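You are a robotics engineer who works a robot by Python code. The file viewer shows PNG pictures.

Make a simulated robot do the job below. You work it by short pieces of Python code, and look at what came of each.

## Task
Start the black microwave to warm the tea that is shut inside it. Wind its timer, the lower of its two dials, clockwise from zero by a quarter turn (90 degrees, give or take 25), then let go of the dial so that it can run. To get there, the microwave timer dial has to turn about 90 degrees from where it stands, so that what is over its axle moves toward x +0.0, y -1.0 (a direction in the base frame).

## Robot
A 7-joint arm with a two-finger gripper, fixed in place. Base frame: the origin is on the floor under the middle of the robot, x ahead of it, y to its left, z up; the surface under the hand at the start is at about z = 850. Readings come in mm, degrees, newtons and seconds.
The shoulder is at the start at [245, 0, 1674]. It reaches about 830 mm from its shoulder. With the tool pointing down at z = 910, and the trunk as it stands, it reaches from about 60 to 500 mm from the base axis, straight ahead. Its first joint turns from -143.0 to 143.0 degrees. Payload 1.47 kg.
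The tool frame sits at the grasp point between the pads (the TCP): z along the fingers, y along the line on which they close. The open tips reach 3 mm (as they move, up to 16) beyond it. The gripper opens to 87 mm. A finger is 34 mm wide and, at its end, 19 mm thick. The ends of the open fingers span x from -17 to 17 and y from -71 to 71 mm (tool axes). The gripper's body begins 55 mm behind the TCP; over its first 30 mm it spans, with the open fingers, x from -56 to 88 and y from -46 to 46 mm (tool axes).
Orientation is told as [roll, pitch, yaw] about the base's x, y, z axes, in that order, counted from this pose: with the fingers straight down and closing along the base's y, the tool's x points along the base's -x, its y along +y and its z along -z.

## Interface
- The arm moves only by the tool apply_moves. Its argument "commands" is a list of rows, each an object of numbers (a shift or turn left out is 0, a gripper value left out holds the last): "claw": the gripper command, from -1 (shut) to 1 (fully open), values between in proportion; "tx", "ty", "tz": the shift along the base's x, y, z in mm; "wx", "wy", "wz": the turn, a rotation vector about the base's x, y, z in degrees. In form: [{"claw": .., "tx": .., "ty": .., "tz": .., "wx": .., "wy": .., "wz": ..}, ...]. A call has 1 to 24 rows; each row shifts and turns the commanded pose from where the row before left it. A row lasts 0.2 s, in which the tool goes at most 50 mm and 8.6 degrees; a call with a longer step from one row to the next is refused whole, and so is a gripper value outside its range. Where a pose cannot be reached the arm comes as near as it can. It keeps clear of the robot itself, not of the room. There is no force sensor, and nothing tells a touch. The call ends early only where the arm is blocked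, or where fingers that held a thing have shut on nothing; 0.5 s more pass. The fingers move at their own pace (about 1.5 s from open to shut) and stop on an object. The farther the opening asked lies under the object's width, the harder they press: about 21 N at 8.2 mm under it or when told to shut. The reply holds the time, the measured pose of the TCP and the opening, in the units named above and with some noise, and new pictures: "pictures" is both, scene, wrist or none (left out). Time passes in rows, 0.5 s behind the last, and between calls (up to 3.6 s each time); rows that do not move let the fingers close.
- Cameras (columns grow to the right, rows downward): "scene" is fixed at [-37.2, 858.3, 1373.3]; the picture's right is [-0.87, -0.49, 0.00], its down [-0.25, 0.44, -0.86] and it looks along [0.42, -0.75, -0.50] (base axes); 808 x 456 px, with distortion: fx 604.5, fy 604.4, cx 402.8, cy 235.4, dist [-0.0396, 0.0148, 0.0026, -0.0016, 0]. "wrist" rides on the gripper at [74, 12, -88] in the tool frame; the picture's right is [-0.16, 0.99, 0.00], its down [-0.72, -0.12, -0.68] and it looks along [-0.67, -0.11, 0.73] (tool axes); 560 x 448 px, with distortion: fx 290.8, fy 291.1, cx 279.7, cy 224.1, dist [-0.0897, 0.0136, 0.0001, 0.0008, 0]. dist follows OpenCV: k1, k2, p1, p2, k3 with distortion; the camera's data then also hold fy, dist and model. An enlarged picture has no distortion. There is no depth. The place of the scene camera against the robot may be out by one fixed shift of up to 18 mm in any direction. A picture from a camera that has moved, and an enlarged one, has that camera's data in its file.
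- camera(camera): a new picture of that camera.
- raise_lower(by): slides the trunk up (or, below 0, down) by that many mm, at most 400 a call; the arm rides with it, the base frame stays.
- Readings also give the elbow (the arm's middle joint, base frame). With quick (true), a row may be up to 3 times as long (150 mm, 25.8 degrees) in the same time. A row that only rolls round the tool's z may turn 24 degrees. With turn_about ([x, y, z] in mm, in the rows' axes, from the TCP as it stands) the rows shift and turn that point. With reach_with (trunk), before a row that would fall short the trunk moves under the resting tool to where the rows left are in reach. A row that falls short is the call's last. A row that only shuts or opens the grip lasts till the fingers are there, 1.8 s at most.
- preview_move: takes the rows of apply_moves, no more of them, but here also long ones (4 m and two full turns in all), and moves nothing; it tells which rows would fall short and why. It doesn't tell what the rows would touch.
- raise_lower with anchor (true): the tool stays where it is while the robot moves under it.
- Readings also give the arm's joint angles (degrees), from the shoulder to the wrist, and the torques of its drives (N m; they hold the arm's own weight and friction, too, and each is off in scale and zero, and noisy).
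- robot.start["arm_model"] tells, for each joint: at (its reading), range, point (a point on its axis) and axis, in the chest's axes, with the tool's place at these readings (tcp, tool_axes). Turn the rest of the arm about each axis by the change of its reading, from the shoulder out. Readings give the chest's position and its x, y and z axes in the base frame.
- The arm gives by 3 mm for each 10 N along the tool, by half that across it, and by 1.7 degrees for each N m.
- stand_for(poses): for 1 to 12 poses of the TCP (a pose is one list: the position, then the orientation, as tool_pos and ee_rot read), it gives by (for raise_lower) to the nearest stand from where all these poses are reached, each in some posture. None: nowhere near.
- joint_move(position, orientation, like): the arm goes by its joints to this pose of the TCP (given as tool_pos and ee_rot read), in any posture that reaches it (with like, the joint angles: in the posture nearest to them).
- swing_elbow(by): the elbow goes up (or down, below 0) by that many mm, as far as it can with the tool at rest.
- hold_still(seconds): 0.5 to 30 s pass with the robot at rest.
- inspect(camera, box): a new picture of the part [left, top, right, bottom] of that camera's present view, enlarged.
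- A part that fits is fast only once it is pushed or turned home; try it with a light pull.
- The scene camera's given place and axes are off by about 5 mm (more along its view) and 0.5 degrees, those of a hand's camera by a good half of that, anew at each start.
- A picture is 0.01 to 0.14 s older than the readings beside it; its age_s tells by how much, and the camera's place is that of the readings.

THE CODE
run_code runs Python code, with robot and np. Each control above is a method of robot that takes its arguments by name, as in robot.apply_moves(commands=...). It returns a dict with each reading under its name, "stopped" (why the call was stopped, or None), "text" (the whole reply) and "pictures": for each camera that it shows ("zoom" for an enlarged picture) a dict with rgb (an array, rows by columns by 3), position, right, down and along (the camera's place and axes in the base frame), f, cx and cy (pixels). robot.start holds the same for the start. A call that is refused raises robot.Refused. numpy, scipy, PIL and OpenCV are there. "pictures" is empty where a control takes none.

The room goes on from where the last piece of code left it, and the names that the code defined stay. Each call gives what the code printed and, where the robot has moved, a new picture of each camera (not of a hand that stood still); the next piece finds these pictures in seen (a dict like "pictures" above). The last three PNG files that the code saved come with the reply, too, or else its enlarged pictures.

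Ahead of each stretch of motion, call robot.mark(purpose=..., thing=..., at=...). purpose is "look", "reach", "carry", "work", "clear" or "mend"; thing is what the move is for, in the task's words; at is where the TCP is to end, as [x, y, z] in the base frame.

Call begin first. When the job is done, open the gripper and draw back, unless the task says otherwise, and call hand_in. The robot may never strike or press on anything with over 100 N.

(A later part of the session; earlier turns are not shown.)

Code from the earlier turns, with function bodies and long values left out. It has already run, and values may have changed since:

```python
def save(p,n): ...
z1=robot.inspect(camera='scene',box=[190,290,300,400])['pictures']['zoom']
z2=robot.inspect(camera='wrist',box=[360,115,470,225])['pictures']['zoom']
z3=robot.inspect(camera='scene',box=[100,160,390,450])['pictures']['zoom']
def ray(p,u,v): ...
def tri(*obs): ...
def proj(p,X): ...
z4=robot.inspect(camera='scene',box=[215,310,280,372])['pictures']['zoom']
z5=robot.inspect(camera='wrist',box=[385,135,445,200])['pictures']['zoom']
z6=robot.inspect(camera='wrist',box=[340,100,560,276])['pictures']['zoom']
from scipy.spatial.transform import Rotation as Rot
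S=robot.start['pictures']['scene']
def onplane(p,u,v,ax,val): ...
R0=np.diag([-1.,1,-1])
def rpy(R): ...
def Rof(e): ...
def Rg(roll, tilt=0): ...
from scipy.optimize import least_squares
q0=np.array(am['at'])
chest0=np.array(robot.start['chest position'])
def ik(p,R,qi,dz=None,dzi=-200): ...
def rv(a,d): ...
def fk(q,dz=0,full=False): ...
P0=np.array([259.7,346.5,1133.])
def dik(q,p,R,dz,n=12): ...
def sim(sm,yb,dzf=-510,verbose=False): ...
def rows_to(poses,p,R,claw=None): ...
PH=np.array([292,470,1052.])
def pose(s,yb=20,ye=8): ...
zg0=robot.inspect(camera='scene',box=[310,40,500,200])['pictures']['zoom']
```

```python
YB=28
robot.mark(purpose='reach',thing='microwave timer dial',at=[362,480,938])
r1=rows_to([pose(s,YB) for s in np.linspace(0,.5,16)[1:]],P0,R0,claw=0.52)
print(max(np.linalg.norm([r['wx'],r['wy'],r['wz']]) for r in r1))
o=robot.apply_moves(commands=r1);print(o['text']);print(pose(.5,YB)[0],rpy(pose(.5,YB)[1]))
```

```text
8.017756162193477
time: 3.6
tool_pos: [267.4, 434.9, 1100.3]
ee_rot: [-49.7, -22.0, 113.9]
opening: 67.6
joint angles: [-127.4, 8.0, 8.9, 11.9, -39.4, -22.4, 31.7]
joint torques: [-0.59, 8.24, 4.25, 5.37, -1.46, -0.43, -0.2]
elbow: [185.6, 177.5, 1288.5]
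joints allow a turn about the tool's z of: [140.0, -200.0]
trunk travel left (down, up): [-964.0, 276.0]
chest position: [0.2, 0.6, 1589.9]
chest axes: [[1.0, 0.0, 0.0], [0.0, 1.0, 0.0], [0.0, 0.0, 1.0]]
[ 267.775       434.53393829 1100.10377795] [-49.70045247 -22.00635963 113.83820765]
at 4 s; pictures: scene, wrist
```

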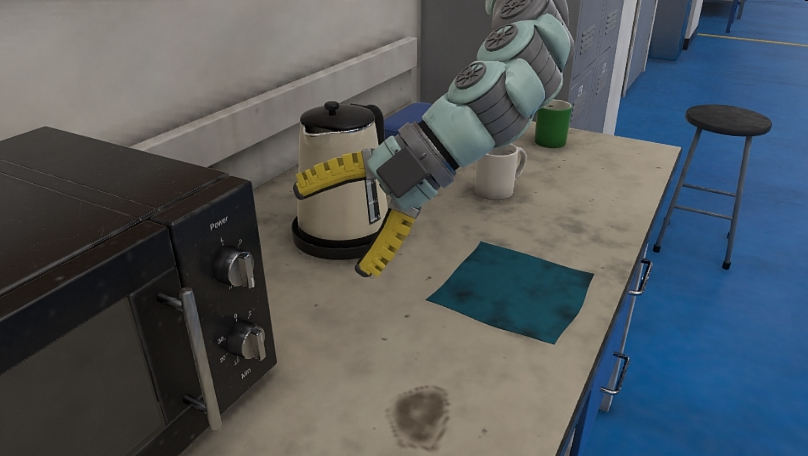

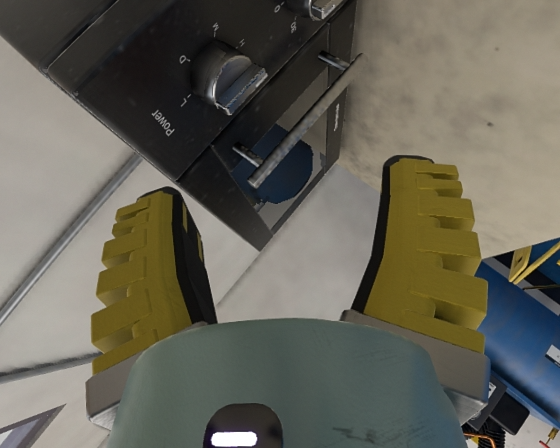

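```python
W1=seen['wrist'];o1=o
w1z=robot.inspect(camera='wrist',box=[140,0,380,192])['pictures']['zoom'];save(w1z,'w1z.png')
zg1=robot.inspect(camera='scene',box=[270,130,470,290])['pictures']['zoom'];save(zg1,'zg1.png')
o=robot.raise_lower(by=-400,anchor=True);print(o['text'])
def st(o):
    dz=o['chest position'][2]-chest0[2];p,R,P=fk(np.array(o['joint angles']),dz,True);print('dz',round(dz),'model tcp',p.round(1),'z',P[:,2].round().astype(int));return dz
st(o)
```

```text
time: 7.7
tool_pos: [267.5, 435.0, 1100.2]
ee_rot: [-49.7, -22.0, 113.9]
opening: 67.6
joint angles: [-122.0, 6.7, 14.7, 27.6, -25.0, -37.8, -2.3]
joint torques: [0.19, 8.84, 3.41, 2.84, -1.43, 0.31, -0.21]
elbow: [207.5, 194.2, 1151.7]
out of reach, approached as far as the arm can: row 1
trunk travel left (down, up): [-765.0, 475.0]
chest position: [-0.7, -0.6, 1391.6]
chest axes: [[1.0, 0.0, 0.0], [0.0, 1.0, 0.0], [0.0, 0.0, 1.0]]
dz -198 model tcp [ 267.6  434.8 1098.5] z [1392 1345 1299 1255 1212 1174 1147 1139 1150 1178 1208 1219 1208 1172
 1099]
at 8 s; pictures: scene, wrist, w1z.png, zg1.png
```

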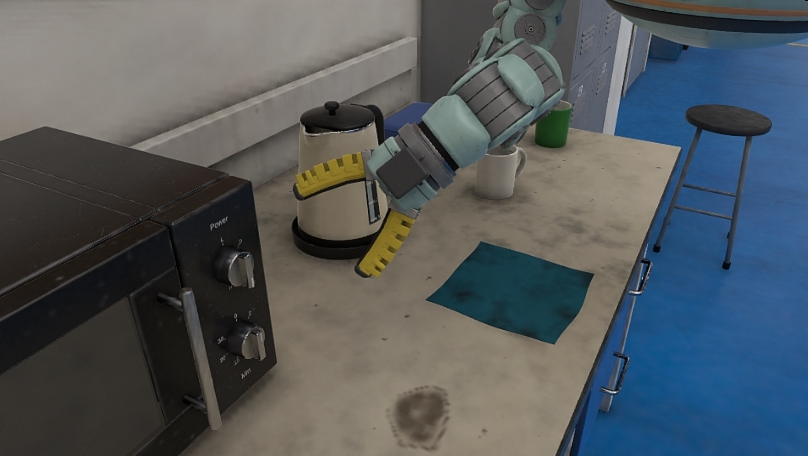

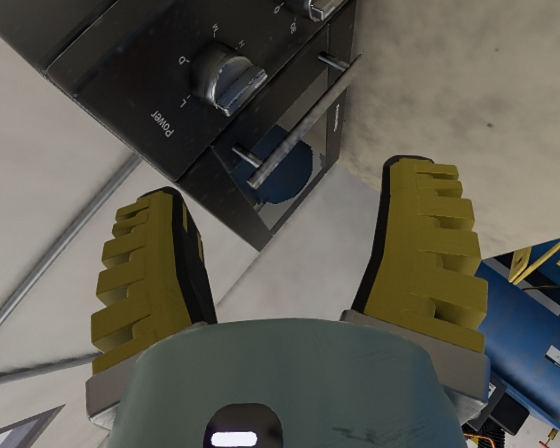

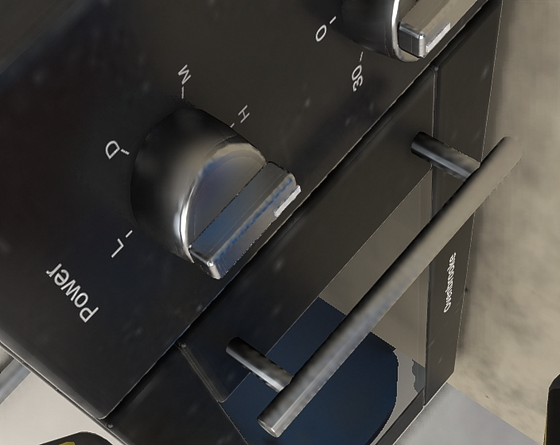

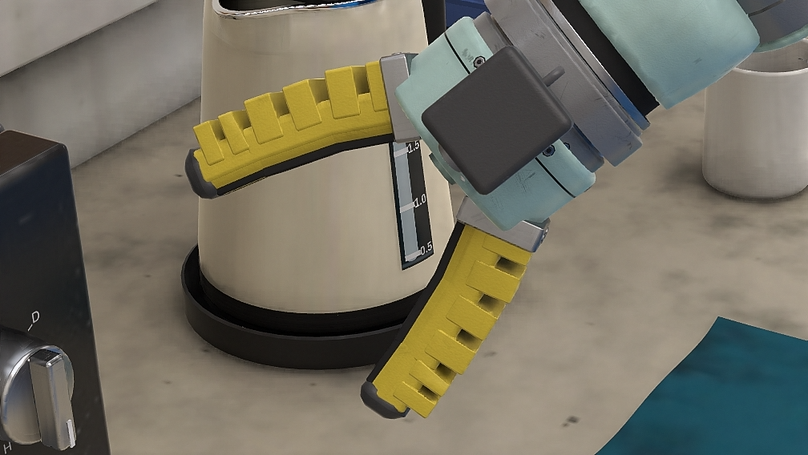

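```python
o2=o
zt=robot.inspect(camera='scene',box=[590,0,808,123])['pictures']['zoom'];save(zt,'zt.png')
w2z=robot.inspect(camera='wrist',box=[255,0,375,96])['pictures']['zoom'];save(w2z,'w2z.png')
print('0',tri((z5,330,397),(w1z,321,32)))
print('t0',tri((z5,313,375),(w1z,334,19)))
print('mk top',tri((z5,336,169),(w1z,427,38)))
print('handle post low',tri((z6,335,158),(w1z,420,143)))
print('handle post up',tri((z6,527,343),(w1z,234,348)))
for u,v in ((715,48),(660,37),(630,22),(607,0),(800,43)):
    oo,d=ray(S,u,v);t=-(oo[:2]@d[:2])/(d[:2]@d[:2]);print(u,v,(oo+t*d).round())
C=np.array([362,479,940.])
for th in (0,10,15,20):
  for ph in (0,15,30):
    res=[]
    for a,back in ((0,45),(0,0),(45,0),(92,0),(92,45)):
        R=Rg(ph+a,th);p=C-back*R[:,2]
        q=np.array([-103,25,-3,4,-91,-36,-90+ph+a],float);best=None
        for dz in range(-520,-300,10):
            q,e=dik(q,p,R,dz,20)
            if e<.3 and q[5]>-37.8: best=(dz,round(q[5],1))
        res.append(best)
    print(th,ph,res)
```

```text
0 (array([387.5397799 , 481.32823885, 976.24888399]), [array([-2. ,  0.7, -1.3]), array([ 2. , -0.7,  1.3])])
t0 (array([386.95925135, 480.66031357, 970.48218357]), [array([-2.2,  0.8, -1.4]), array([ 2.2, -0.8,  1.4])])
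mk top (array([356.03984434, 482.21254648, 959.92868253]), [array([-1.9,  0.3, -1.1]), array([ 1.9, -0.3,  1.1])])
handle post low (array([384.79124054, 566.31836203, 926.64821883]), [array([-2.7,  0.4, -1.6]), array([ 2.7, -0.4,  1.6])])
handle post up (array([ 383.62896164,  564.06267643, 1059.22485887]), [array([-1.7,  0.8, -1.1]), array([ 1.7, -0.8,  1.1])])
715 48 [  -7.   -0. 1201.]
660 37 [  60.    7. 1208.]
630 22 [  99.   16. 1224.]
607 0 [ 130.   26. 1250.]
800 43 [ -96.    7. 1219.]
0 0 [None, (-480, np.float64(-35.9)), (-480, np.float64(-35.9)), (-480, np.float64(-35.9)), None]
0 15 [None, (-480, np.float64(-35.9)), (-480, np.float64(-35.9)), (-480, np.float64(-35.9)), None]
0 30 [None, (-480, np.float64(-35.9)), (-480, np.float64(-35.9)), (-480, np.float64(-35.9)), None]
10 0 [(-480, np.float64(-37.4)), (-440, np.float64(-35.0)), (-380, np.float64(-32.5)), (-390, np.float64(-32.6)), (-400, np.float64(-34.7))]
10 15 [(-430, np.float64(-35.9)), (-410, np.float64(-33.8)), (-380, np.float64(-32.4)), (-400, np.float64(-33.0)), (-410, np.float64(-35.1))]
10 30 [(-410, np.float64(-35.6)), (-390, np.float64(-32.8)), (-380, np.float64(-32.3)), (-420, np.float64(-33.6)), (-430, np.float64(-35.7))]
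15 0 [(-450, np.float64(-36.9)), (-420, np.float64(-34.5)), (-340, np.float64(-30.6)), (-360, np.float64(-30.8)), (-360, np.float64(-33.1))]
15 15 [(-390, np.float64(-35.0)), (-380, np.float64(-32.8)), (-340, np.float64(-30.4)), (-380, np.float64(-31.5)), (-380, np.float64(-33.8))]
15 30 [(-360, np.float64(-33.9)), (-360, np.float64(-31.9)), (-340, np.float64(-30.3)), (-400, np.float64(-32.5)), (-410, np.float64(-34.6))]
20 0 [(-420, np.float64(-36.2)), (-400, np.float64(-34.0)), (-310, np.float64(-29.0)), (-330, np.float64(-29.2)), (-330, np.float64(-31.4))]
20 15 [(-350, np.float64(-33.7)), (-350, np.float64(-31.6)), (-310, np.float64(-28.5)), (-350, np.float64(-30.5)), (-350, np.float64(-32.7))]
20 30 [(-310, np.float64(-31.5)), (-320, np.float64(-29.8)), (-310, np.float64(-28.4)), (-380, np.float64(-31.7)), (-390, np.float64(-33.6))]
at 8 s; pictures: zt.png, w2z.png
```

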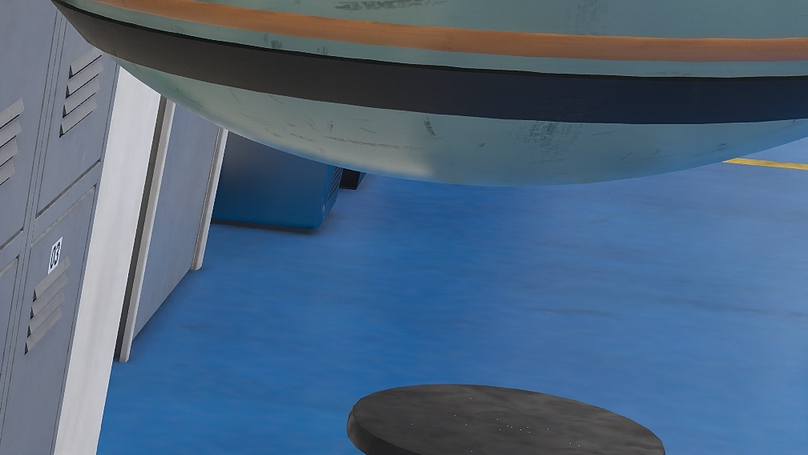

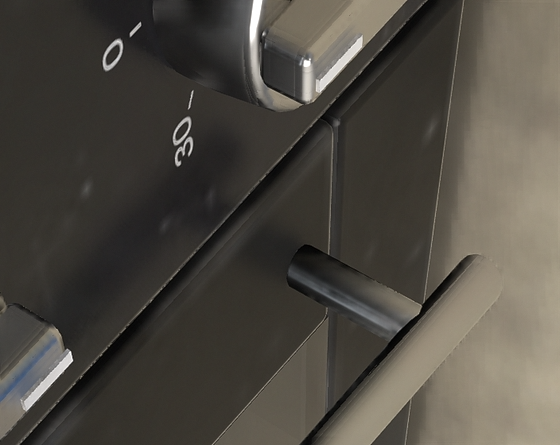

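```python
from scipy.spatial.transform import Slerp
TH,PHI=15,15
C=np.array([362,480,942.]);Rp=Rg(PHI,TH);pp=C-52*Rp[:,2]
pm,Rm=np.array(o2['tool_pos']),Rof(o2['ee_rot'])
sl=Slerp([0,1],Rot.from_matrix([Rm,Rp]));print(pp,np.degrees(Rot.from_matrix(Rp@Rm.T).magnitude()))
def pose2(u,k=1.6): return pm+(pp-pm)*np.array([u**2,u,u**k]),sl(u).as_matrix()
for u in np.linspace(0,1,6): print(u,pose2(u)[0].round(),pose2(u)[1][:,2].round(2),pose2(u)[1][:,0].round(2))
for um in (.3,.4,.5,.6,.7):
    q=np.array(o2['joint angles']);print('um',um)
    for name,seq in (('rows',[(u,-198) for u in np.linspace(0,um,6)[1:]]),('anch',[(um,d) for d in np.linspace(-198,-410,12)[1:]]),('rows',[(u,-410) for u in np.linspace(um,1,8)[1:]])):
        w=0;lo=9999
        for u,dz in seq:
            q,e=dik(q,*pose2(u),dz,15);w=max(w,e);lo=min(lo,fk(q,dz,True)[2][:12,2].min())
        print('  ',name,round(w,1),q.round(1),round(lo))
    print('  ',robot.preview_move(commands=rows_to([pose2(u) for u in np.linspace(0,um,11)[1:]],pm,Rm))['text'][:150])
```

```text
[311.77185703 476.5166605  955.        ] 92.64753284631045
0.0 [ 268.  435. 1100.] [ 0.6   0.53 -0.6 ] [ 0.38 -0.85 -0.37]
0.2 [ 269.  443. 1089.] [ 0.68  0.4  -0.62] [ 0.46 -0.88 -0.07]
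0.4 [ 275.  452. 1067.] [ 0.76  0.28 -0.58] [ 0.49 -0.83  0.25]
0.6000000000000001 [ 283.  460. 1036.] [ 0.85  0.17 -0.5 ] [ 0.47 -0.7   0.54]
0.8 [296. 468. 999.] [ 0.92  0.1  -0.39] [ 0.39 -0.5   0.78]
1.0 [312. 477. 955.] [ 0.97  0.07 -0.25] [ 0.26 -0.25  0.93]
um 0.3
   rows 0.0 [-133.8   10.8   19.    19.6  -23.2  -37.4  -19.4] 1145
   anch 0.0 [-99.4  21.6 -16.2  20.6 -87.8 -39.  -60.3] 1044
   rows 1.8 [-96.4  24.1 -10.2   2.8 -78.4 -36.7 -62.9] 1015
   every row is in reach
um 0.4
   rows 0.0 [-138.6   12.7   19.9   15.3  -25.2  -35.4  -24. ] 1147
   anch 13.9 [-141.    22.9   22.6   15.7  -44.4  -39.   -56.2] 1058
   rows 3.5 [-123.2   26.4    8.    -0.7  -69.8  -32.9  -58.6] 1017
   every row is in reach
um 0.5
   rows 0.0 [-141.    15.8   19.     9.7  -32.   -32.3  -26.9] 1148
   anch 2.7 [-141.    22.1   22.    15.1  -46.4  -39.   -61.5] 1050
   rows 0.0 [-123.2   26.4    8.    -0.7  -69.8  -32.9  -58.6] 1017
   every row is in reach
um 0.6
   rows 0.0 [-133.3   20.5   13.2    2.7  -46.9  -28.9  -23.5] 1150
   anch 0.0 [-141.    22.3   21.1   13.   -49.7  -37.8  -64.5] 1050
   rows 0.0 [-123.2   26.4    8.    -0.6  -69.8  -32.9  -58.6] 1017
   every row is in reach
um 0.7
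   rows 15.0 [-107.9   23.4   -2.3   -2.2  -60.4  -29.7  -16.4] 1136
   anch 2.5 [-110.6   21.5   -2.7   14.   -75.4  -38.6  -71.1] 1032
   rows 0.0 [-109.4   23.5   -1.5    4.1  -74.8  -35.6  -66.5] 1014
   would fall short: row 10 (row 10: the arm can't take that pose from this posture; short by 9.0 mm and 4.0 degrees; the last pose is in reach with the
at 8 s; pictures: scene, wrist
```

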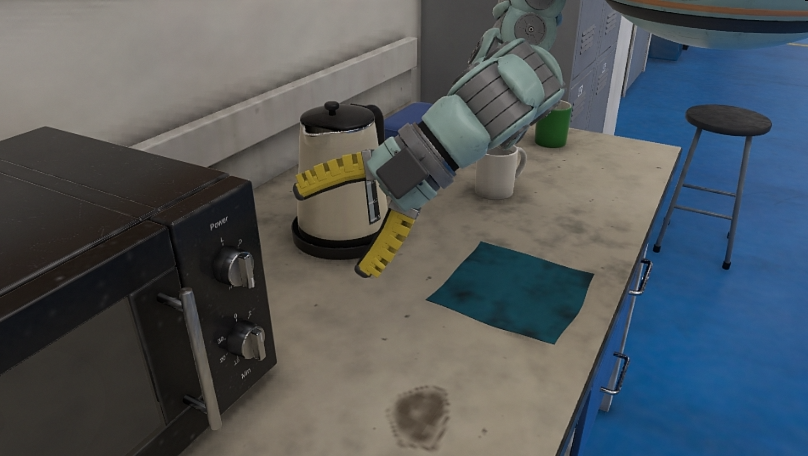

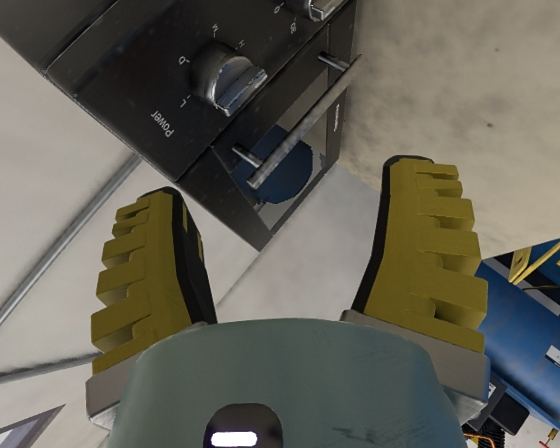

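```python
for z,uo in ((1040,.62),(1050,.7),(1065,.8),(1080,.9)):
  for yaw in (0,6):
    pw=np.array([285,462,z]);Rw=rv([0,0,1],yaw)@sl(uo).as_matrix()
    s1=Slerp([0,1],Rot.from_matrix([Rm,Rw]));s2=Slerp([0,1],Rot.from_matrix([Rw,Rp]))
    A=[(pm+(pw-pm)*u,s1(u).as_matrix()) for u in np.linspace(0,1,11)[1:]];B=[(pw+(pp-pw)*u,s2(u).as_matrix()) for u in np.linspace(0,1,7)[1:]]
    q=np.array(o2['joint angles']);out=[]
    for seq in ([(a,-198) for a in A],[(A[-1],d) for d in np.linspace(-198,-415,12)[1:]],[(b,-415) for b in B]):
        w=0
        for a,dz in seq: q,e=dik(q,*a,dz,15);w=max(w,e)
        out.append((round(float(w),1),q.round().astype(int).tolist()))
    print(z,uo,yaw,out,robot.preview_move(commands=rows_to(A,pm,Rm))['text'][:40])
```

```text
1040 0.62 0 [(0.0, [-131, 22, 12, 1, -50, -29, -23]), (0.0, [-141, 23, 21, 12, -52, -37, -66]), (0.0, [-125, 26, 9, 0, -70, -33, -60])] every row is in reach
1040 0.62 6 [(0.0, [-141, 17, 18, 7, -38, -29, -34]), (0.0, [-141, 21, 23, 16, -45, -38, -73]), (0.0, [-125, 26, 9, 0, -70, -33, -60])] every row is in reach
1050 0.7 0 [(0.0, [-122, 23, 6, 0, -57, -30, -26]), (17.3, [-141, 37, 21, -6, -76, -31, -40]), (9.7, [-123, 29, 8, -4, -71, -32, -53])] every row is in reach
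1050 0.7 6 [(0.0, [-140, 19, 17, 4, -45, -29, -37]), (0.0, [-141, 22, 21, 14, -52, -37, -79]), (0.0, [-125, 26, 9, 0, -70, -33, -61])] every row is in reach
1065 0.8 0 [(5.0, [-109, 25, -3, -2, -63, -32, -27]), (10.9, [-141, 37, 20, -6, -79, -32, -48]), (5.1, [-124, 28, 9, -3, -71, -32, -55])] every row is in reach
1065 0.8 6 [(0.0, [-136, 21, 14, 2, -54, -29, -41]), (0.0, [-141, 23, 20, 13, -59, -37, -86]), (0.0, [-124, 26, 9, 0, -70, -33, -61])] every row is in reach
1080 0.9 0 [(11.9, [-110, 26, -2, -4, -64, -33, -32]), (6.2, [-141, 37, 19, -6, -83, -33, -56]), (1.6, [-125, 28, 9, -2, -70, -32, -56])] would fall short: row 10 (row 10: the ar
1080 0.9 6 [(0.0, [-132, 22, 11, 0, -61, -30, -45]), (23.5, [-141, 37, 19, -6, -84, -32, -57]), (15.9, [-124, 28, 9, -3, -71, -32, -56])] every row is in reach
at 8 s; pictures: scene, wrist
```

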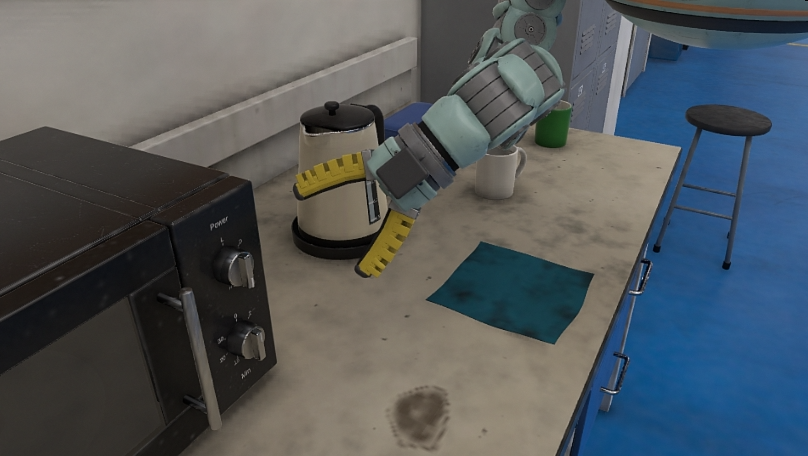

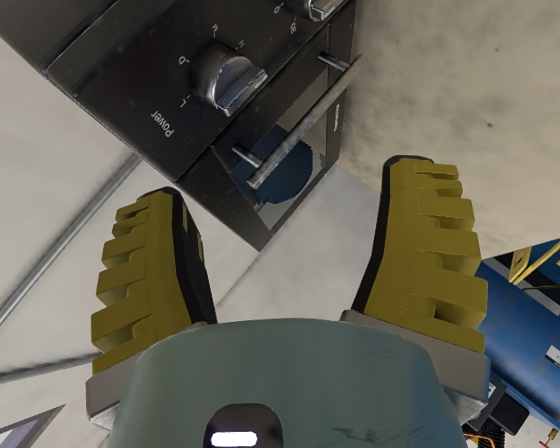

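```python
pw=np.array([285,462,1050.]);Rw=rv([0,0,1],6)@sl(.7).as_matrix()
def line(p,R,p2,R2,mm=30,deg=8):
    n=int(max(1,np.ceil(np.linalg.norm(p2-p)/mm),np.ceil(np.degrees(Rot.from_matrix(R2@R.T).magnitude())/deg)))
    s=Slerp([0,1],Rot.from_matrix([R,R2]));return [(p+(p2-p)*u,s(u).as_matrix()) for u in np.linspace(0,1,n+1)[1:]]
robot.mark(purpose='reach',thing='microwave timer dial',at=[362,480,942])
o=robot.apply_moves(commands=rows_to(line(pm,Rm,pw,Rw),pm,Rm));print(o['text']);dz=st(o)
if not o['stopped']:
    o=robot.raise_lower(by=float(-420-dz),anchor=True);print(o['text']);st(o)
o3=o
```

```text
time: 9.9
tool_pos: [284.5, 461.4, 1049.8]
ee_rot: [-52.8, 42.0, 131.4]
opening: 67.6
joint angles: [-124.6, 17.2, 7.3, 8.5, -53.6, -31.9, -41.8]
joint torques: [0.55, 11.44, 2.78, 1.78, -1.73, -0.18, -0.25]
elbow: [131.7, 253.2, 1172.9]
joints allow a turn about the tool's z of: [210.0, -40.0]
trunk travel left (down, up): [-765.0, 475.0]
chest position: [0.4, -0.5, 1389.0]
chest axes: [[1.0, 0.0, 0.0001], [0.0, 1.0, 0.0], [-0.0001, 0.0, 1.0]]
dz -200 model tcp [ 284.6  462.4 1048.2] z [1389 1344 1305 1276 1247 1219 1196 1180 1171 1168 1165 1151 1130 1103
 1048]
time: 11.1
tool_pos: [284.2, 461.1, 1049.4]
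ee_rot: [-52.6, 41.7, 131.4]
opening: 67.6
joint angles: [-115.4, 16.5, 1.2, 11.3, -62.0, -33.5, -48.3]
joint torques: [-0.23, 12.72, 2.38, 2.61, -1.94, -0.11, -0.23]
elbow: [133.9, 253.6, 1148.3]
out of reach, approached as far as the arm can: row 1
trunk travel left (down, up): [-741.0, 499.0]
chest position: [-0.8, -0.9, 1369.5]
chest axes: [[1.0, 0.0001, -0.0002], [-0.0001, 1.0, -0.0001], [0.0002, 0.0001, 1.0]]
stopped: the arm was blocked (arm near the robot's body); the commanded pose is now the measured one
dz -220 model tcp [ 285.6  462.4 1050.3] z [1370 1324 1285 1254 1224 1193 1171 1156 1151 1155 1159 1150 1133 1106
 1050]
at 11 s; pictures: scene, wrist
```

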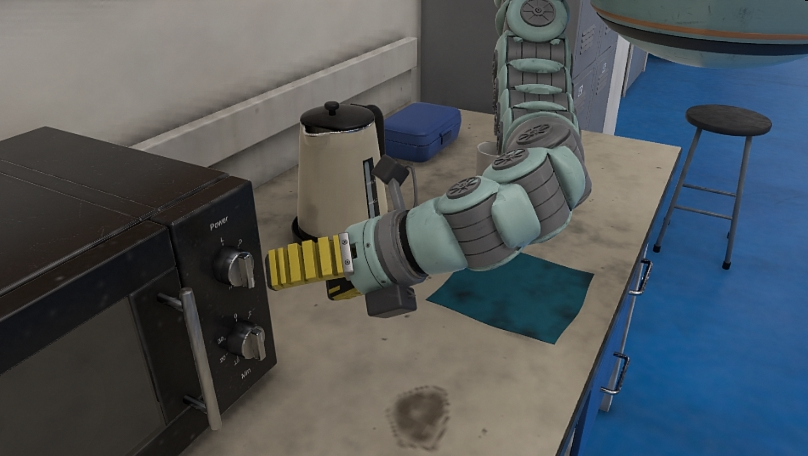

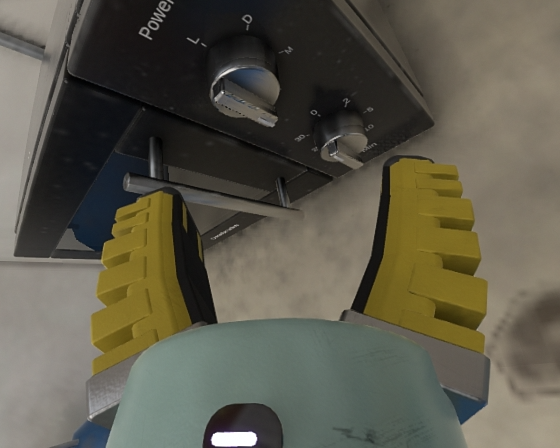

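```python
W3=seen['wrist']
def body(q,dz):
    P=fk(np.array(q,float),dz,True)[2][:12];r=np.hypot(P[:,0],P[:,1]);return [(int(a),int(b)) for a,b in zip(r[2:8],P[2:8,2]-chest0[2]-dz)]
print(body(o1['joint angles'],0));print(body(o2['joint angles'],-198));print(body([-124.6,17.2,7.3,8.5,-53.6,-31.9,-41.8],-200));print(body(o3['joint angles'],-220))
p3,R3=np.array(o3['tool_pos']),Rof(o3['ee_rot'])
q=np.array(o3['joint angles'])
for d in (-260,-300,-340,-380,-420):
    q,e=dik(q,p3,R3,d,20);print(d,q.round(),body(q,d))
print(robot.preview_move(commands=rows_to(line(p3,R3,pp,Rp),p3,R3))['text'])
for th,ph in ((15,15),(20,15),(20,25),(25,20)):
    ps=[]
    for a,back in ((0,45),(0,0),(45,0),(92,0),(92,45)):
        R=Rg(ph+a,th);ps.append([*map(float,C-back*R[:,2]),*map(float,rpy(R))])
    print(th,ph,robot.stand_for(poses=ps)['text'])
w3z=robot.inspect(camera='wrist',box=[280,85,400,181])['pictures']['zoom'];save(w3z,'w3z.png')
w3p=robot.inspect(camera='wrist',box=[130,0,310,144])['pictures']['zoom'];save(w3p,'w3p.png')
```

```text
[(233, -91), (223, -134), (221, -177), (228, -217), (235, -254), (244, -283)]
[(236, -92), (229, -136), (234, -179), (252, -217), (265, -244), (277, -252)]
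[(224, -83), (211, -112), (209, -141), (220, -170), (237, -192), (260, -208)]
[(231, -84), (223, -115), (222, -145), (228, -176), (241, -198), (261, -213)]
-260 [-117.   16.    2.   14.  -63.  -35.  -58.] [(230, -84), (222, -115), (220, -146), (226, -177), (239, -198), (260, -208)]
-300 [-118.   17.    3.   16.  -65.  -37.  -66.] [(229, -83), (220, -113), (219, -143), (226, -172), (240, -191), (262, -197)]
-340 [-119.   18.    4.   17.  -66.  -38.  -73.] [(227, -82), (217, -110), (217, -137), (226, -164), (242, -180), (266, -182)]
-380 [-121.   20.    5.   17.  -68.  -38.  -79.] [(225, -80), (214, -105), (215, -129), (226, -153), (245, -164), (271, -162)]
-420 [-122.   21.    6.   17.  -69.  -39.  -84.] [(223, -78), (211, -98), (213, -118), (227, -138), (248, -145), (276, -138)]
would fall short: row 2, 3, 4 (row 2: the arm can't take that pose from this posture; short by 20.0 mm and 6.0 degrees; the last pose is in reach with the trunk moved by -200.0 mm; with reach_with the robot looks for a place from which the rows are in reach)
15 15 by: -300.0
20 15 by: -300.0
20 25 by: -300.0
25 20 by: -300.0
at 11 s; pictures: scene, wrist, w3z.png, w3p.png
```

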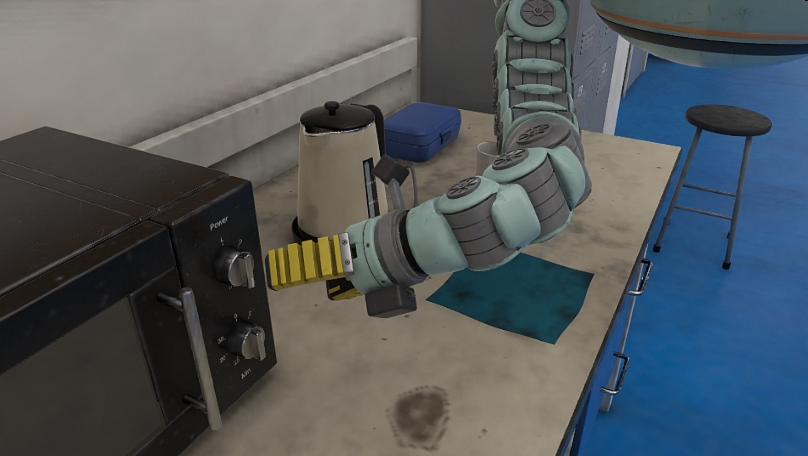

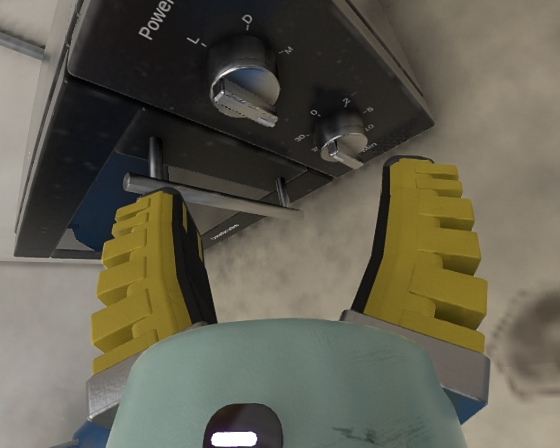

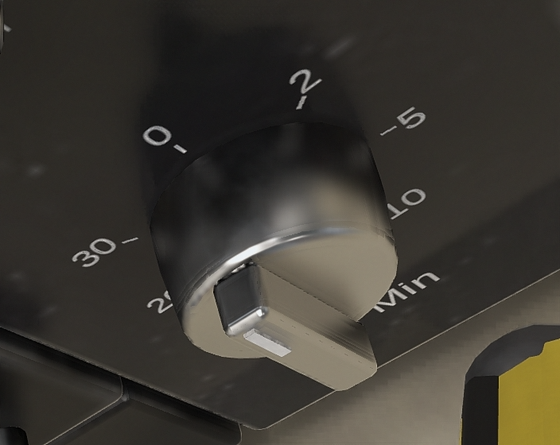

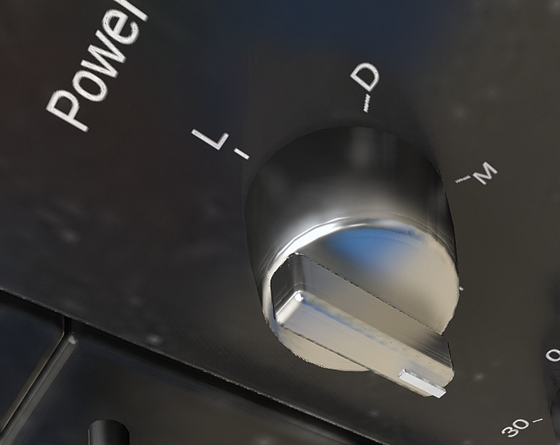

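```python
for th,ph in ((15,0),(15,15),(20,0),(20,15),(25,10)):
    out=[]
    for a,back in ((0,45),(0,0),(45,0),(92,0),(92,45)):
        R=Rg(ph+a,th);out.append(robot.stand_for(poses=[[*map(float,C-back*R[:,2]),*map(float,rpy(R))]])['by'])
    print(th,ph,out)
# bundle: wrist camera mount error + scene pose error
R00=Rof(robot.start['ee_rot']);R1=Rof(o1['ee_rot']);R2=Rof(o2['ee_rot'])
views={'s4':(z4,None),'s1':(z1,None),'s3':(z3,None),'w0':(z5,R00),'w0b':(z2,R00),'w1':(w1z,R1),'w2':(w2z,R2),'w3':(w3z,R3),'w3p':(w3p,R3)}
obs={'t0':{'s4':(323.5,73),'w0':(313,374.5),'w2':(135.5,29),'w3':(180,149)},
'n0':{'s4':(317,43),'w0':(329.5,397),'w2':(113,55),'w3':(157,135.5)},
't2':{'s4':(413,54),'w0':(179,358),'w3':(301.5,102)},
't30':{'s4':(239,212),'w2':(191,99.5),'w3':(129.5,240.5)},
't5':{'w0':(111,296),'w3':(388.5,130)},
'mkt':{'s4':(501,171),'w0':(337,169),'w2':(320,87),'w3':(248,336)},
'mkb':{'s4':(511,231),'w0':(313,132),'w2':(362,42),'w3':(286,353)},
'tL':{'s3':(371,132.5),'w1':(129,234),'w3p':(241.5,153.5)},
'tD':{'s3':(395.5,134),'w1':(125,153),'w3p':(366.5,103)},
'tM':{'w1':(183,92),'w3p':(463,179.5)}}
def cam(vn,x):
    p,Rt=views[vn];p=dict(p)
    if Rt is None: dp=x[6:9];dR=Rot.from_rotvec(np.radians(x[9:12])).as_matrix()
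    else: dp=Rt@x[0:3];dR=Rot.from_rotvec(Rt@np.radians(x[3:6])).as_matrix()
    p['position']=p['position']+dp
    for k in('right','down','along'):p[k]=dR@p[k]
    return p
def bundle():
    names=list(obs);X0=[tri(*[(views[v][0],*uv) for v,uv in obs[n].items()])[0] for n in names]
    def f(x):
        cs={v:cam(v,x) for v in views};r=[x[0:3]/2,x[3:6]/.25,x[6:9]/10,x[9:12]/.4]
        for i,n in enumerate(names):
            X=x[12+3*i:15+3*i]
            for v,uv in obs[n].items():
                c=cs[v];r.append((proj(c,X)-uv)/c['f']*((X-c['position'])@c['along'])/.8)
        return np.concatenate(r)
    s=least_squares(f,np.r_[np.zeros(12),np.ravel(X0)]);print('cal',s.x[:12].round(2),'rms',np.sqrt(np.mean(s.fun[12:]**2)).round(2))
    Xs={n:s.x[12+3*i:15+3*i] for i,n in enumerate(names)}
    for n in names: print(n,Xs[n].round(1))
    return s.x,Xs
xb,Xs=bundle()
```

```text
15 0 [-300.0, -300.0, -300.0, -300.0, -300.0]
15 15 [-300.0, -300.0, -300.0, -300.0, -300.0]
20 0 [-300.0, -300.0, -200.0, -300.0, -200.0]
20 15 [-300.0, -300.0, -200.0, -300.0, -300.0]
25 10 [-200.0, -300.0, -200.0, -200.0, -200.0]
cal [  2.65  -0.94   3.73  -0.05   0.18   0.56   4.16 -12.01   9.82  -0.23
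  -0.18  -0.11] rms 0.24
t0 [382.8 474.7 972.5]
n0 [382.9 475.  978.4]
t2 [382.6 456.7 963.9]
t30 [382.8 495.1 960.8]
t5 [375.7 448.4 953.9]
mkt [349.1 474.8 967.2]
mkb [349.  475.  956.3]
tL [ 384.   474.2 1068.5]
tD [ 383.6  453.8 1056.8]
tM [ 383.7  454.  1032.7]
at 11 s; pictures: scene, wrist
```

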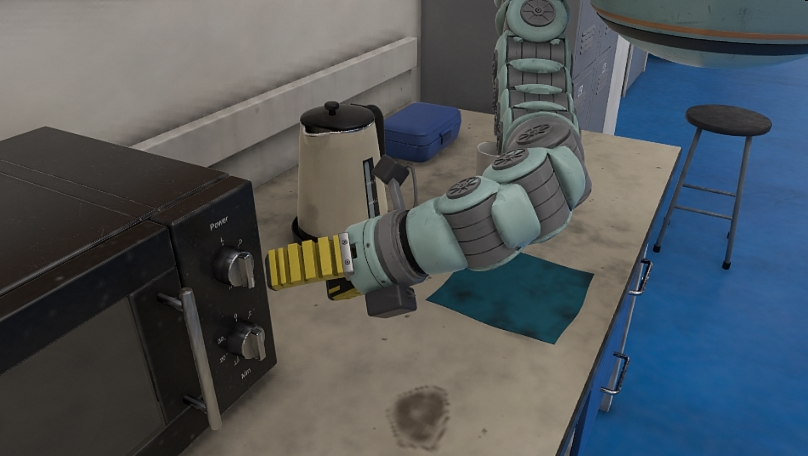

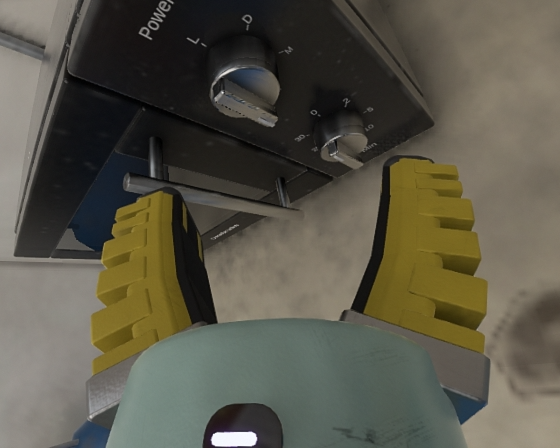

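```python
robot.mark(purpose='reach',thing='microwave timer dial',at=[358,475,950])
o=robot.raise_lower(by=-130,anchor=True);print(o['text']);dz=st(o);print(body(o['joint angles'],dz));o4=o
```

```text
time: 14.0
tool_pos: [285.0, 461.1, 1049.8]
ee_rot: [-52.6, 41.7, 131.4]
opening: 67.6
joint angles: [-103.7, 18.7, -9.3, 16.1, -82.3, -36.8, -74.0]
joint torques: [-0.08, 12.69, 0.01, 2.01, -1.73, 0.32, -0.17]
elbow: [118.0, 268.3, 1078.5]
trunk travel left (down, up): [-612.0, 628.0]
chest position: [-0.2, 0.7, 1237.9]
chest axes: [[1.0, 0.0, 0.0], [0.0, 1.0, 0.0], [0.0, 0.0, 1.0]]
dz -352 model tcp [ 285.9  462.5 1050.9] z [1238 1193 1156 1130 1104 1079 1066 1066 1078 1103 1128 1139 1133 1106
 1051]
[(238, -81), (239, -108), (239, -133), (238, -158), (247, -171), (266, -172)]
at 14 s; pictures: scene, wrist
```

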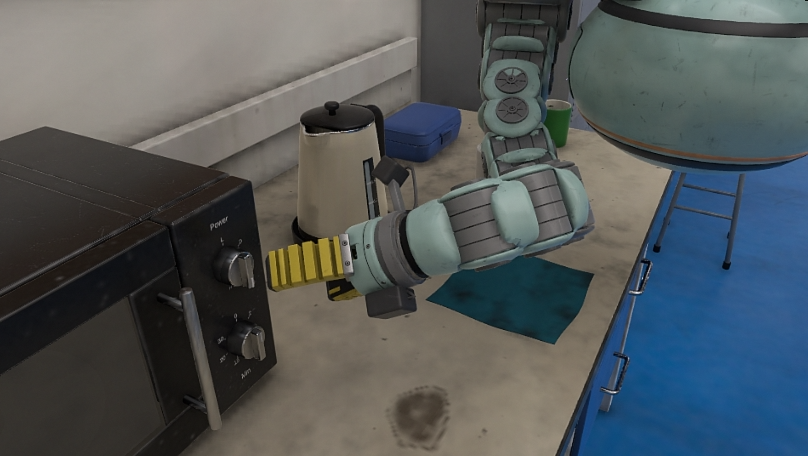

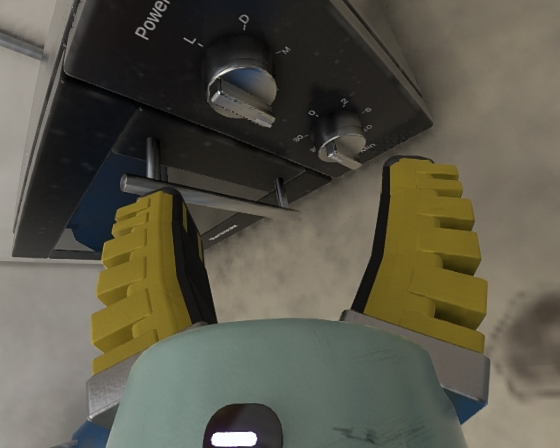

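```python
o=robot.raise_lower(by=-75);print(o['text']);dz=st(o);o5=o
p5,R5=np.array(o['tool_pos']),Rof(o['ee_rot'])
G=np.array([369,474.7,949.])   # where the pads are to sit, on the axle
for th,ph in ((8,15),(10,15),(10,25),(12,15),(15,15)):
    R=Rg(ph,th);pg=G-9*R[:,2];pre=pg-48*R[:,2]
    seq=line(p5,R5,pre,R)+line(pre,R,pg,R)+[(G+rv([1,0,0],a)@(pg-G),rv([1,0,0],a)@R) for a in np.linspace(0,96,13)[1:]]
    pe,Re=seq[-1];seq+=[(pe+[-40,-5,0],Re),(pe+[-80,-25,20],Re)]
    print(th,ph,len(seq),robot.preview_move(commands=rows_to(seq,p5,R5))['text'][:200])
    q=np.array(o['joint angles']);ql=[];w=0;lo=9999
    for a in seq: q,e=dik(q,*a,dz,15);ql.append(q);w=max(w,e);lo=min(lo,fk(q,dz,True)[2][:,2].min())
    print('   ',round(w,1),round(lo),np.min(ql,0).round(),np.max(ql,0).round())
w5z=robot.inspect(camera='wrist',box=[160,0,380,176])['pictures']['zoom'];save(w5z,'w5z.png')
```

```text
time: 15.4
tool_pos: [286.2, 462.0, 974.9]
ee_rot: [-52.8, 41.8, 131.4]
opening: 67.6
joint angles: [-102.3, 18.7, -10.5, 15.9, -83.5, -36.7, -73.7]
joint torques: [0.14, 11.63, 0.06, 2.02, -1.63, 0.31, -0.15]
elbow: [116.4, 264.2, 1000.0]
trunk travel left (down, up): [-537.0, 703.0]
chest position: [1.2, 0.2, 1162.5]
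chest axes: [[1.0, 0.0, 0.0001], [0.0, 1.0, 0.0], [-0.0001, 0.0, 1.0]]
dz -427 model tcp [284.9 462.9 974.5] z [1162 1118 1081 1054 1029 1004  991  991 1003 1028 1052 1063 1057 1030
  975]
8 15 20 every row is in reach
    0.0 939 [-110.   19.   -9.   -1.  -98.  -37.  -73.] [-97.  26.  -1.  13. -78. -33.  32.]
10 15 20 every row is in reach
    0.0 937 [-113.   18.  -10.    3.  -98.  -37.  -74.] [-99.  24.  -0.  14. -82. -32.  28.]
10 25 20 every row is in reach
    0.0 932 [-113.   18.   -9.    4.  -98.  -37.  -72.] [-101.   22.   -0.   14.  -84.  -32.   42.]
12 15 20 every row is in reach
    0.0 933 [-114.   16.  -10.    5.  -99.  -37.  -75.] [-99.  23.   0.  14. -83. -32.  26.]
15 15 20 every row is in reach
    0.0 927 [-116.   15.  -10.    7.  -99.  -37.  -79.] [-98.  22.   1.  14. -83. -31.  23.]
at 15 s; pictures: scene, wrist, w5z.png
```

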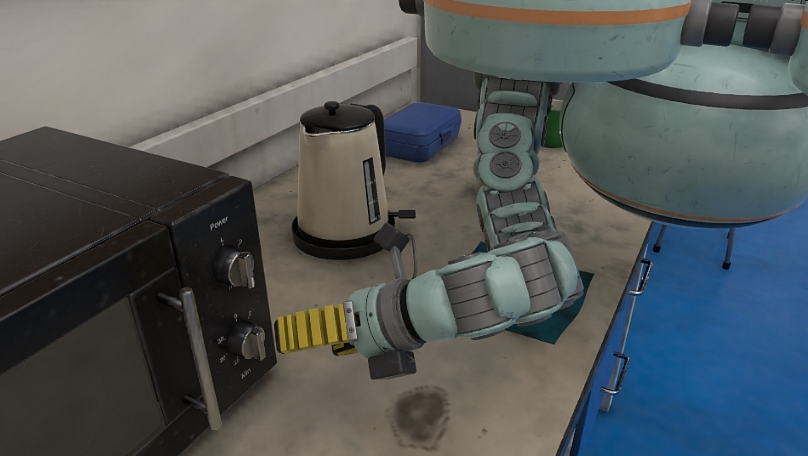

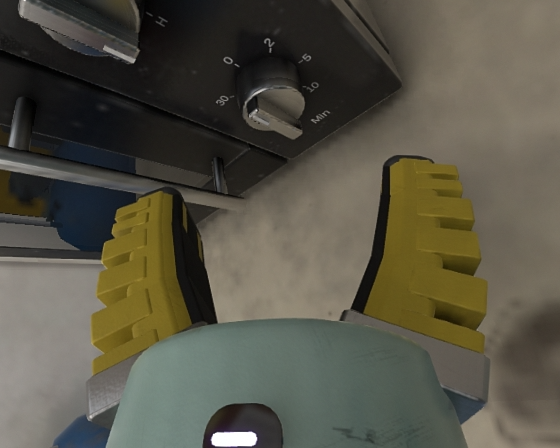

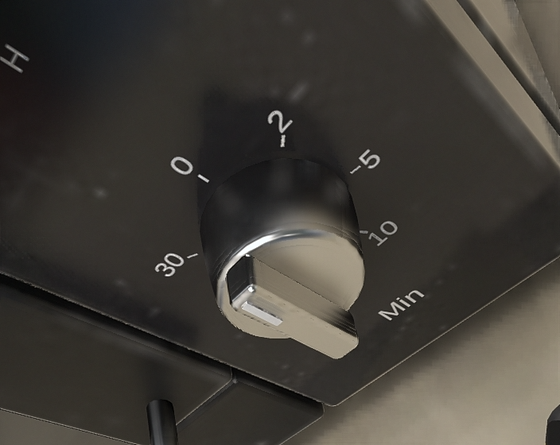

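```python
Rgr=Rg(15,9);pg=G-9*Rgr[:,2];pre=pg-34*Rgr[:,2]
robot.mark(purpose='reach',thing='microwave timer dial',at=[float(v) for v in pg.round()])
o=robot.apply_moves(commands=rows_to(line(p5,R5,pre,Rgr),p5,R5));print(o['text']);st(o);o6=o;print(pre,rpy(Rgr))
w6=robot.inspect(camera='wrist',box=[200,70,370,206]);w6z=w6['pictures']['zoom'];save(w6z,'w6z.png');print(w6['text'])
w6f=robot.inspect(camera='wrist',box=[110,70,460,350])['pictures']['zoom'];save(w6f,'w6f.png')
s6z=robot.inspect(camera='scene',box=[200,295,360,385])['pictures']['zoom'];save(s6z,'s6z.png')
```

```text
time: 16.9
tool_pos: [324.7, 472.5, 955.9]
ee_rot: [-59.0, 72.4, 121.8]
opening: 67.6
joint angles: [-101.2, 23.8, -6.3, 3.0, -82.2, -36.7, -65.1]
joint torques: [-0.39, 12.33, 0.27, 2.87, -1.97, -0.28, -0.16]
elbow: [138.0, 305.0, 1016.1]
joints allow a turn about the tool's z of: [230.0, -120.0]
trunk travel left (down, up): [-537.0, 703.0]
chest position: [1.1, 0.3, 1162.5]
chest axes: [[1.0, 0.0, 0.0], [0.0, 1.0, 0.0001], [0.0, -0.0001, 1.0]]
dz -427 model tcp [326.1 472.7 954.9] z [1162 1119 1088 1073 1058 1043 1031 1021 1014 1009 1003  994  983  974
  955]
[326.52940135 472.95900659 955.49747587] [-59.72270403  72.56044933 121.46456828]
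3.15 times; it has an f, cx and cy of its own
at 17 s; pictures: scene, wrist, w6z.png, w6f.png, s6z.png
```

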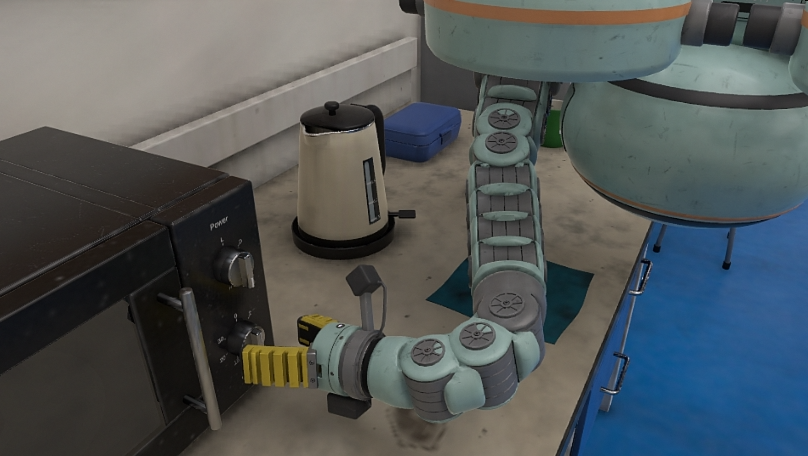

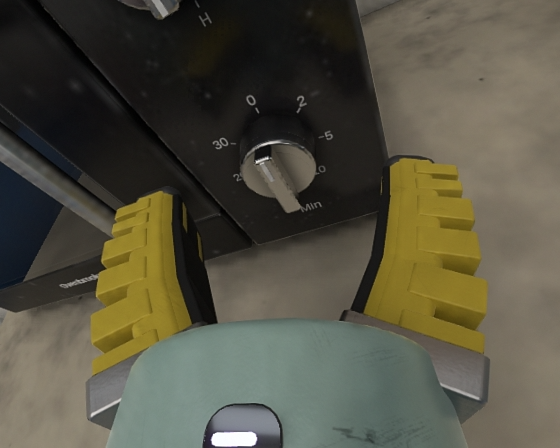

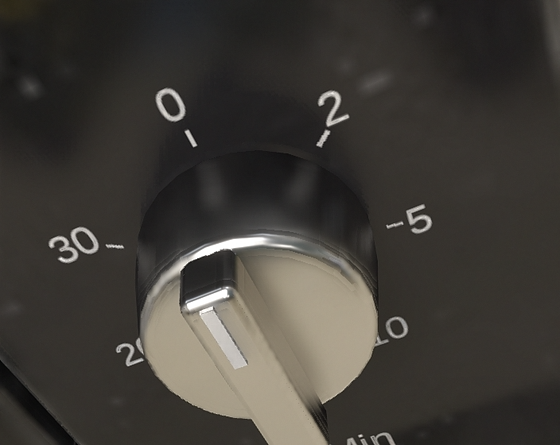

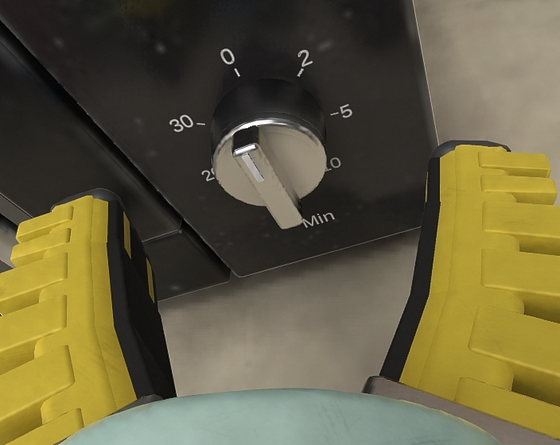

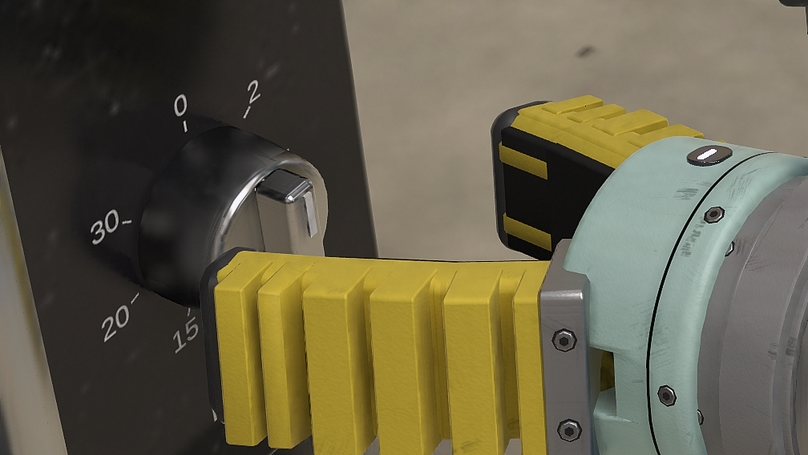

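```python
R6=Rof(o6['ee_rot']);p6=np.array(o6['tool_pos'])
views['w5']=(w5z,R5);views['w6']=(w6z,R6);views['w6f']=(w6f,R6);views['s6']=(s6z,None)
for n,a,b in (('t0',(203.5,178),(191,138)),('n0',(182,166),(170.5,105)),('t2',(283,140.5),(323,138.5)),('t30',(192.5,256),(114.5,245.5)),('t5',(355,170),(394.5,225)),('mkt',(246,306),(207,312)),('mkb',(279,323),(241,366))):
    obs[n]['w5']=a;obs[n]['w6']=b
xb,Xs=bundle()
T=np.array([Xs[k] for k in('t0','t2','t5','t30')])
cc=least_squares(lambda c:np.hypot(T[:,1]-c[0],T[:,2]-c[1])-c[2],[475,949,23]).x;print('centre',cc.round(1))
print('tick angles',np.degrees(np.arctan2(-(T[:,1]-cc[0]),T[:,2]-cc[1])).round())
cw,cs=cam('w6f',xb),cam('s6',xb)
for nm,a,b in (('-y finger, yellow tip inner top',(441,158),(513,123)),('+y finger, yellow tip inner top',(107,201),(240,251))):
    X,r=tri((cw,*a),(cs,*b));print(nm,(R6.T@(X-p6)).round(1),r[0])
    oo,d=ray(cw,*a);oo=R6.T@(oo-p6);d=R6.T@d;print('   on x=17',(oo+d*(17-oo[0])/d[0]).round(1))
for uv in ((492,130),(499,235)):
    oo,d=ray(cs,*uv);oo=R6.T@(oo-p6);d=R6.T@d;print('tip on y=40',(oo+d*(40-oo[1])/d[1]).round(1))
print('ridge foot',tri((cam('w0',xb),328,236),(cam('s4',xb),443,149),(cam('w6',xb),207,256)))
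print('ridge lower end',onplane(cw,292,227,0,350),'upper',onplane(cw,245,149,0,350))
print('face L/R',onplane(cam('w6',xb),139,330,0,362),onplane(cam('w6',xb),378,315,0,362))
```

```text
cal [  0.44   1.19   4.12   0.4    0.43   0.4    8.59 -20.32   3.36  -0.19
  -0.33  -0.16] rms 0.61
t0 [380.1 473.5 974.8]
n0 [380.1 473.8 980.5]
t2 [380.  455.9 966.4]
t30 [380.1 493.5 963.4]
t5 [380.3 451.  947.3]
mkt [347.1 473.5 969.3]
mkb [347.  473.6 958.8]
tL [ 380.5  473.  1068.7]
tD [ 380.1  453.  1057.3]
tM [ 378.6  452.  1034.7]
centre [473.6 951.7  23.1]
tick angles [  0.  50. 101. -59.]
-y finger, yellow tip inner top [20.3 39.7  0.3] [-0.1  0.  -0.1]
   on x=17 [17.  41.4  5.4]
+y finger, yellow tip inner top [ 18.2 -39.5   5.9] [ 0.6 -0.1  0.6]
   on x=17 [ 17.  -39.8   6.2]
tip on y=40 [17.5 40.   6.4]
tip on y=40 [-7.1 40.   6.2]
ridge foot (array([357.82119627, 473.94268207, 970.02303046]), [array([-0.2,  0.1, -0. ]), array([ 0.3, -0. ,  0.3]), array([-0.1, -0.1, -0.2])])
ridge lower end [350.         475.02202904 934.04498528] upper [350.         474.24503554 969.5386674 ]
face L/R [362.         490.79541215 960.09029633] [362.         457.27501725 947.25266843]
at 17 s; pictures: none, as the robot has not moved
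```

```python
names=list(obs);grp={'w0':0,'w0b':0,'w1':1,'w2':2,'w3':3,'w3p':4,'w5':5,'w6':6,'w6f':7}
def cam2(v,x):
    c=cam(v,x)
    if v in grp: c['position']=c['position']+x[12+3*grp[v]:15+3*grp[v]]
    return c
def rr(c,X,uv,s=.3): return (proj(c,X)-uv)/c['f']*((X-c['position'])@c['along'])/s
def f(x):
    cs={v:cam2(v,x) for v in views};r=[x[0:3]/[2,2,2.5],x[3:6]/.3,x[6:9]/10,x[9:12]/.4,x[12:36]/.7]
    fx,fy,fz=x[36:39];r.append([(fx-16.5)/.7])
    for sg,a,b in ((1,(441,158),(513,123)),(-1,(107,201),(240,251))):
        X=p6+x[39:42]+R6@[fx,sg*fy,fz];r+=[rr(cs['w6f'],X,a,.7),rr(cs['s6'],X,b,2)]
    r+=[(x[39:42]-[1,0,0])/.7]
    for i,n in enumerate(names):
        for v,uv in obs[n].items(): r.append(rr(cs[v],x[42+3*i:45+3*i],uv))
    return np.concatenate(r)
s=least_squares(f,np.r_[xb[:12],np.zeros(24),17,40,5,0,0,0,np.ravel([Xs[n] for n in names])]);xc=s.x
print(xc[:12].round(2),xc[12:36].round(1),xc[36:42].round(1),np.sqrt(np.mean(s.fun**2)))
Xs={n:xc[42+3*i:45+3*i] for i,n in enumerate(names)}
for n in names: print(n,Xs[n].round(1))
print('sd',np.sqrt(np.diag(np.linalg.inv(s.jac.T@s.jac)))[42:45])
T=np.array([Xs[k] for k in('t0','t2','t5','t30')])
cc=least_squares(lambda c:np.hypot(T[:,1]-c[0],T[:,2]-c[1])-c[2],[475,949,23]).x;print('centre',cc.round(1))
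```

```text
[  1.6   -0.54   3.18   0.13   0.21   0.16   4.27 -14.62   6.1   -0.24
  -0.42  -0.06] [ 0.1 -0.1 -0.2 -0.1 -0.2 -0.5 -0.4  0.1 -0.2  0.9  0.9  1.1  0.4  0.2
  0.8 -0.4  0.3 -0.4 -0.5 -1.  -0.7 -0.  -0.2  0. ] [16.6 41.3  5.2  1.   0.   0.1] 0.4613653508594242
t0 [382.  475.1 973.6]
n0 [382.  475.4 979.5]
t2 [382.1 457.2 965.1]
t30 [381.9 495.4 962. ]
t5 [382.  452.1 945.9]
mkt [348.5 475.1 967.9]
mkb [348.5 475.2 957.2]
tL [ 382.7  474.7 1068.9]
tD [ 382.4  454.4 1057.3]
tM [ 382.5  454.4 1033.4]
sd [0.88503131 0.6461572  0.76092476]
centre [475.2 950.1  23.5]
at 17 s; pictures: none, as the robot has not moved
```

```python
G=np.array([370,475.0,950.]);pg=G-9*Rgr[:,2]
pc=np.array([325.5,472.4,955.5])
robot.mark(purpose='reach',thing='microwave timer dial',at=[float(v) for v in pg.round()])
o=robot.apply_moves(commands=rows_to(line(pc,R6,pg,Rgr,mm=13),pc,R6)+[{'claw':-1}]);print(o['text']);st(o);o7=o;print(pg,rpy(Rgr))
w7z=robot.inspect(camera='wrist',box=[170,90,390,266])['pictures']['zoom'];save(w7z,'w7z.png')
s7z=robot.inspect(camera='scene',box=[180,295,340,385])['pictures']['zoom'];save(s7z,'s7z.png')
```

```text
time: 18.9
tool_pos: [360.5, 475.7, 952.3]
ee_rot: [-59.8, 72.8, 121.6]
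opening: 30.9
joint angles: [-98.8, 21.9, -5.2, 5.5, -84.9, -35.1, -70.5]
joint torques: [1.38, 10.87, 2.26, 1.52, -1.83, -1.51, -0.19]
elbow: [161.2, 304.1, 996.0]
joints allow a turn about the tool's z of: [240.0, -130.0]
trunk travel left (down, up): [-537.0, 703.0]
chest position: [0.8, 0.5, 1162.5]
chest axes: [[1.0, 0.0, -0.0004], [0.0, 1.0, 0.0004], [0.0004, -0.0004, 1.0]]
dz -427 model tcp [360.  475.4 952.3] z [1162 1119 1085 1066 1046 1027 1013 1002  996  994  993  987  979  970
  952]
[361.11080493 474.63560603 951.35993681] [-59.72270403  72.56044933 121.46456828]
at 19 s; pictures: scene, wrist, w7z.png, s7z.png
```

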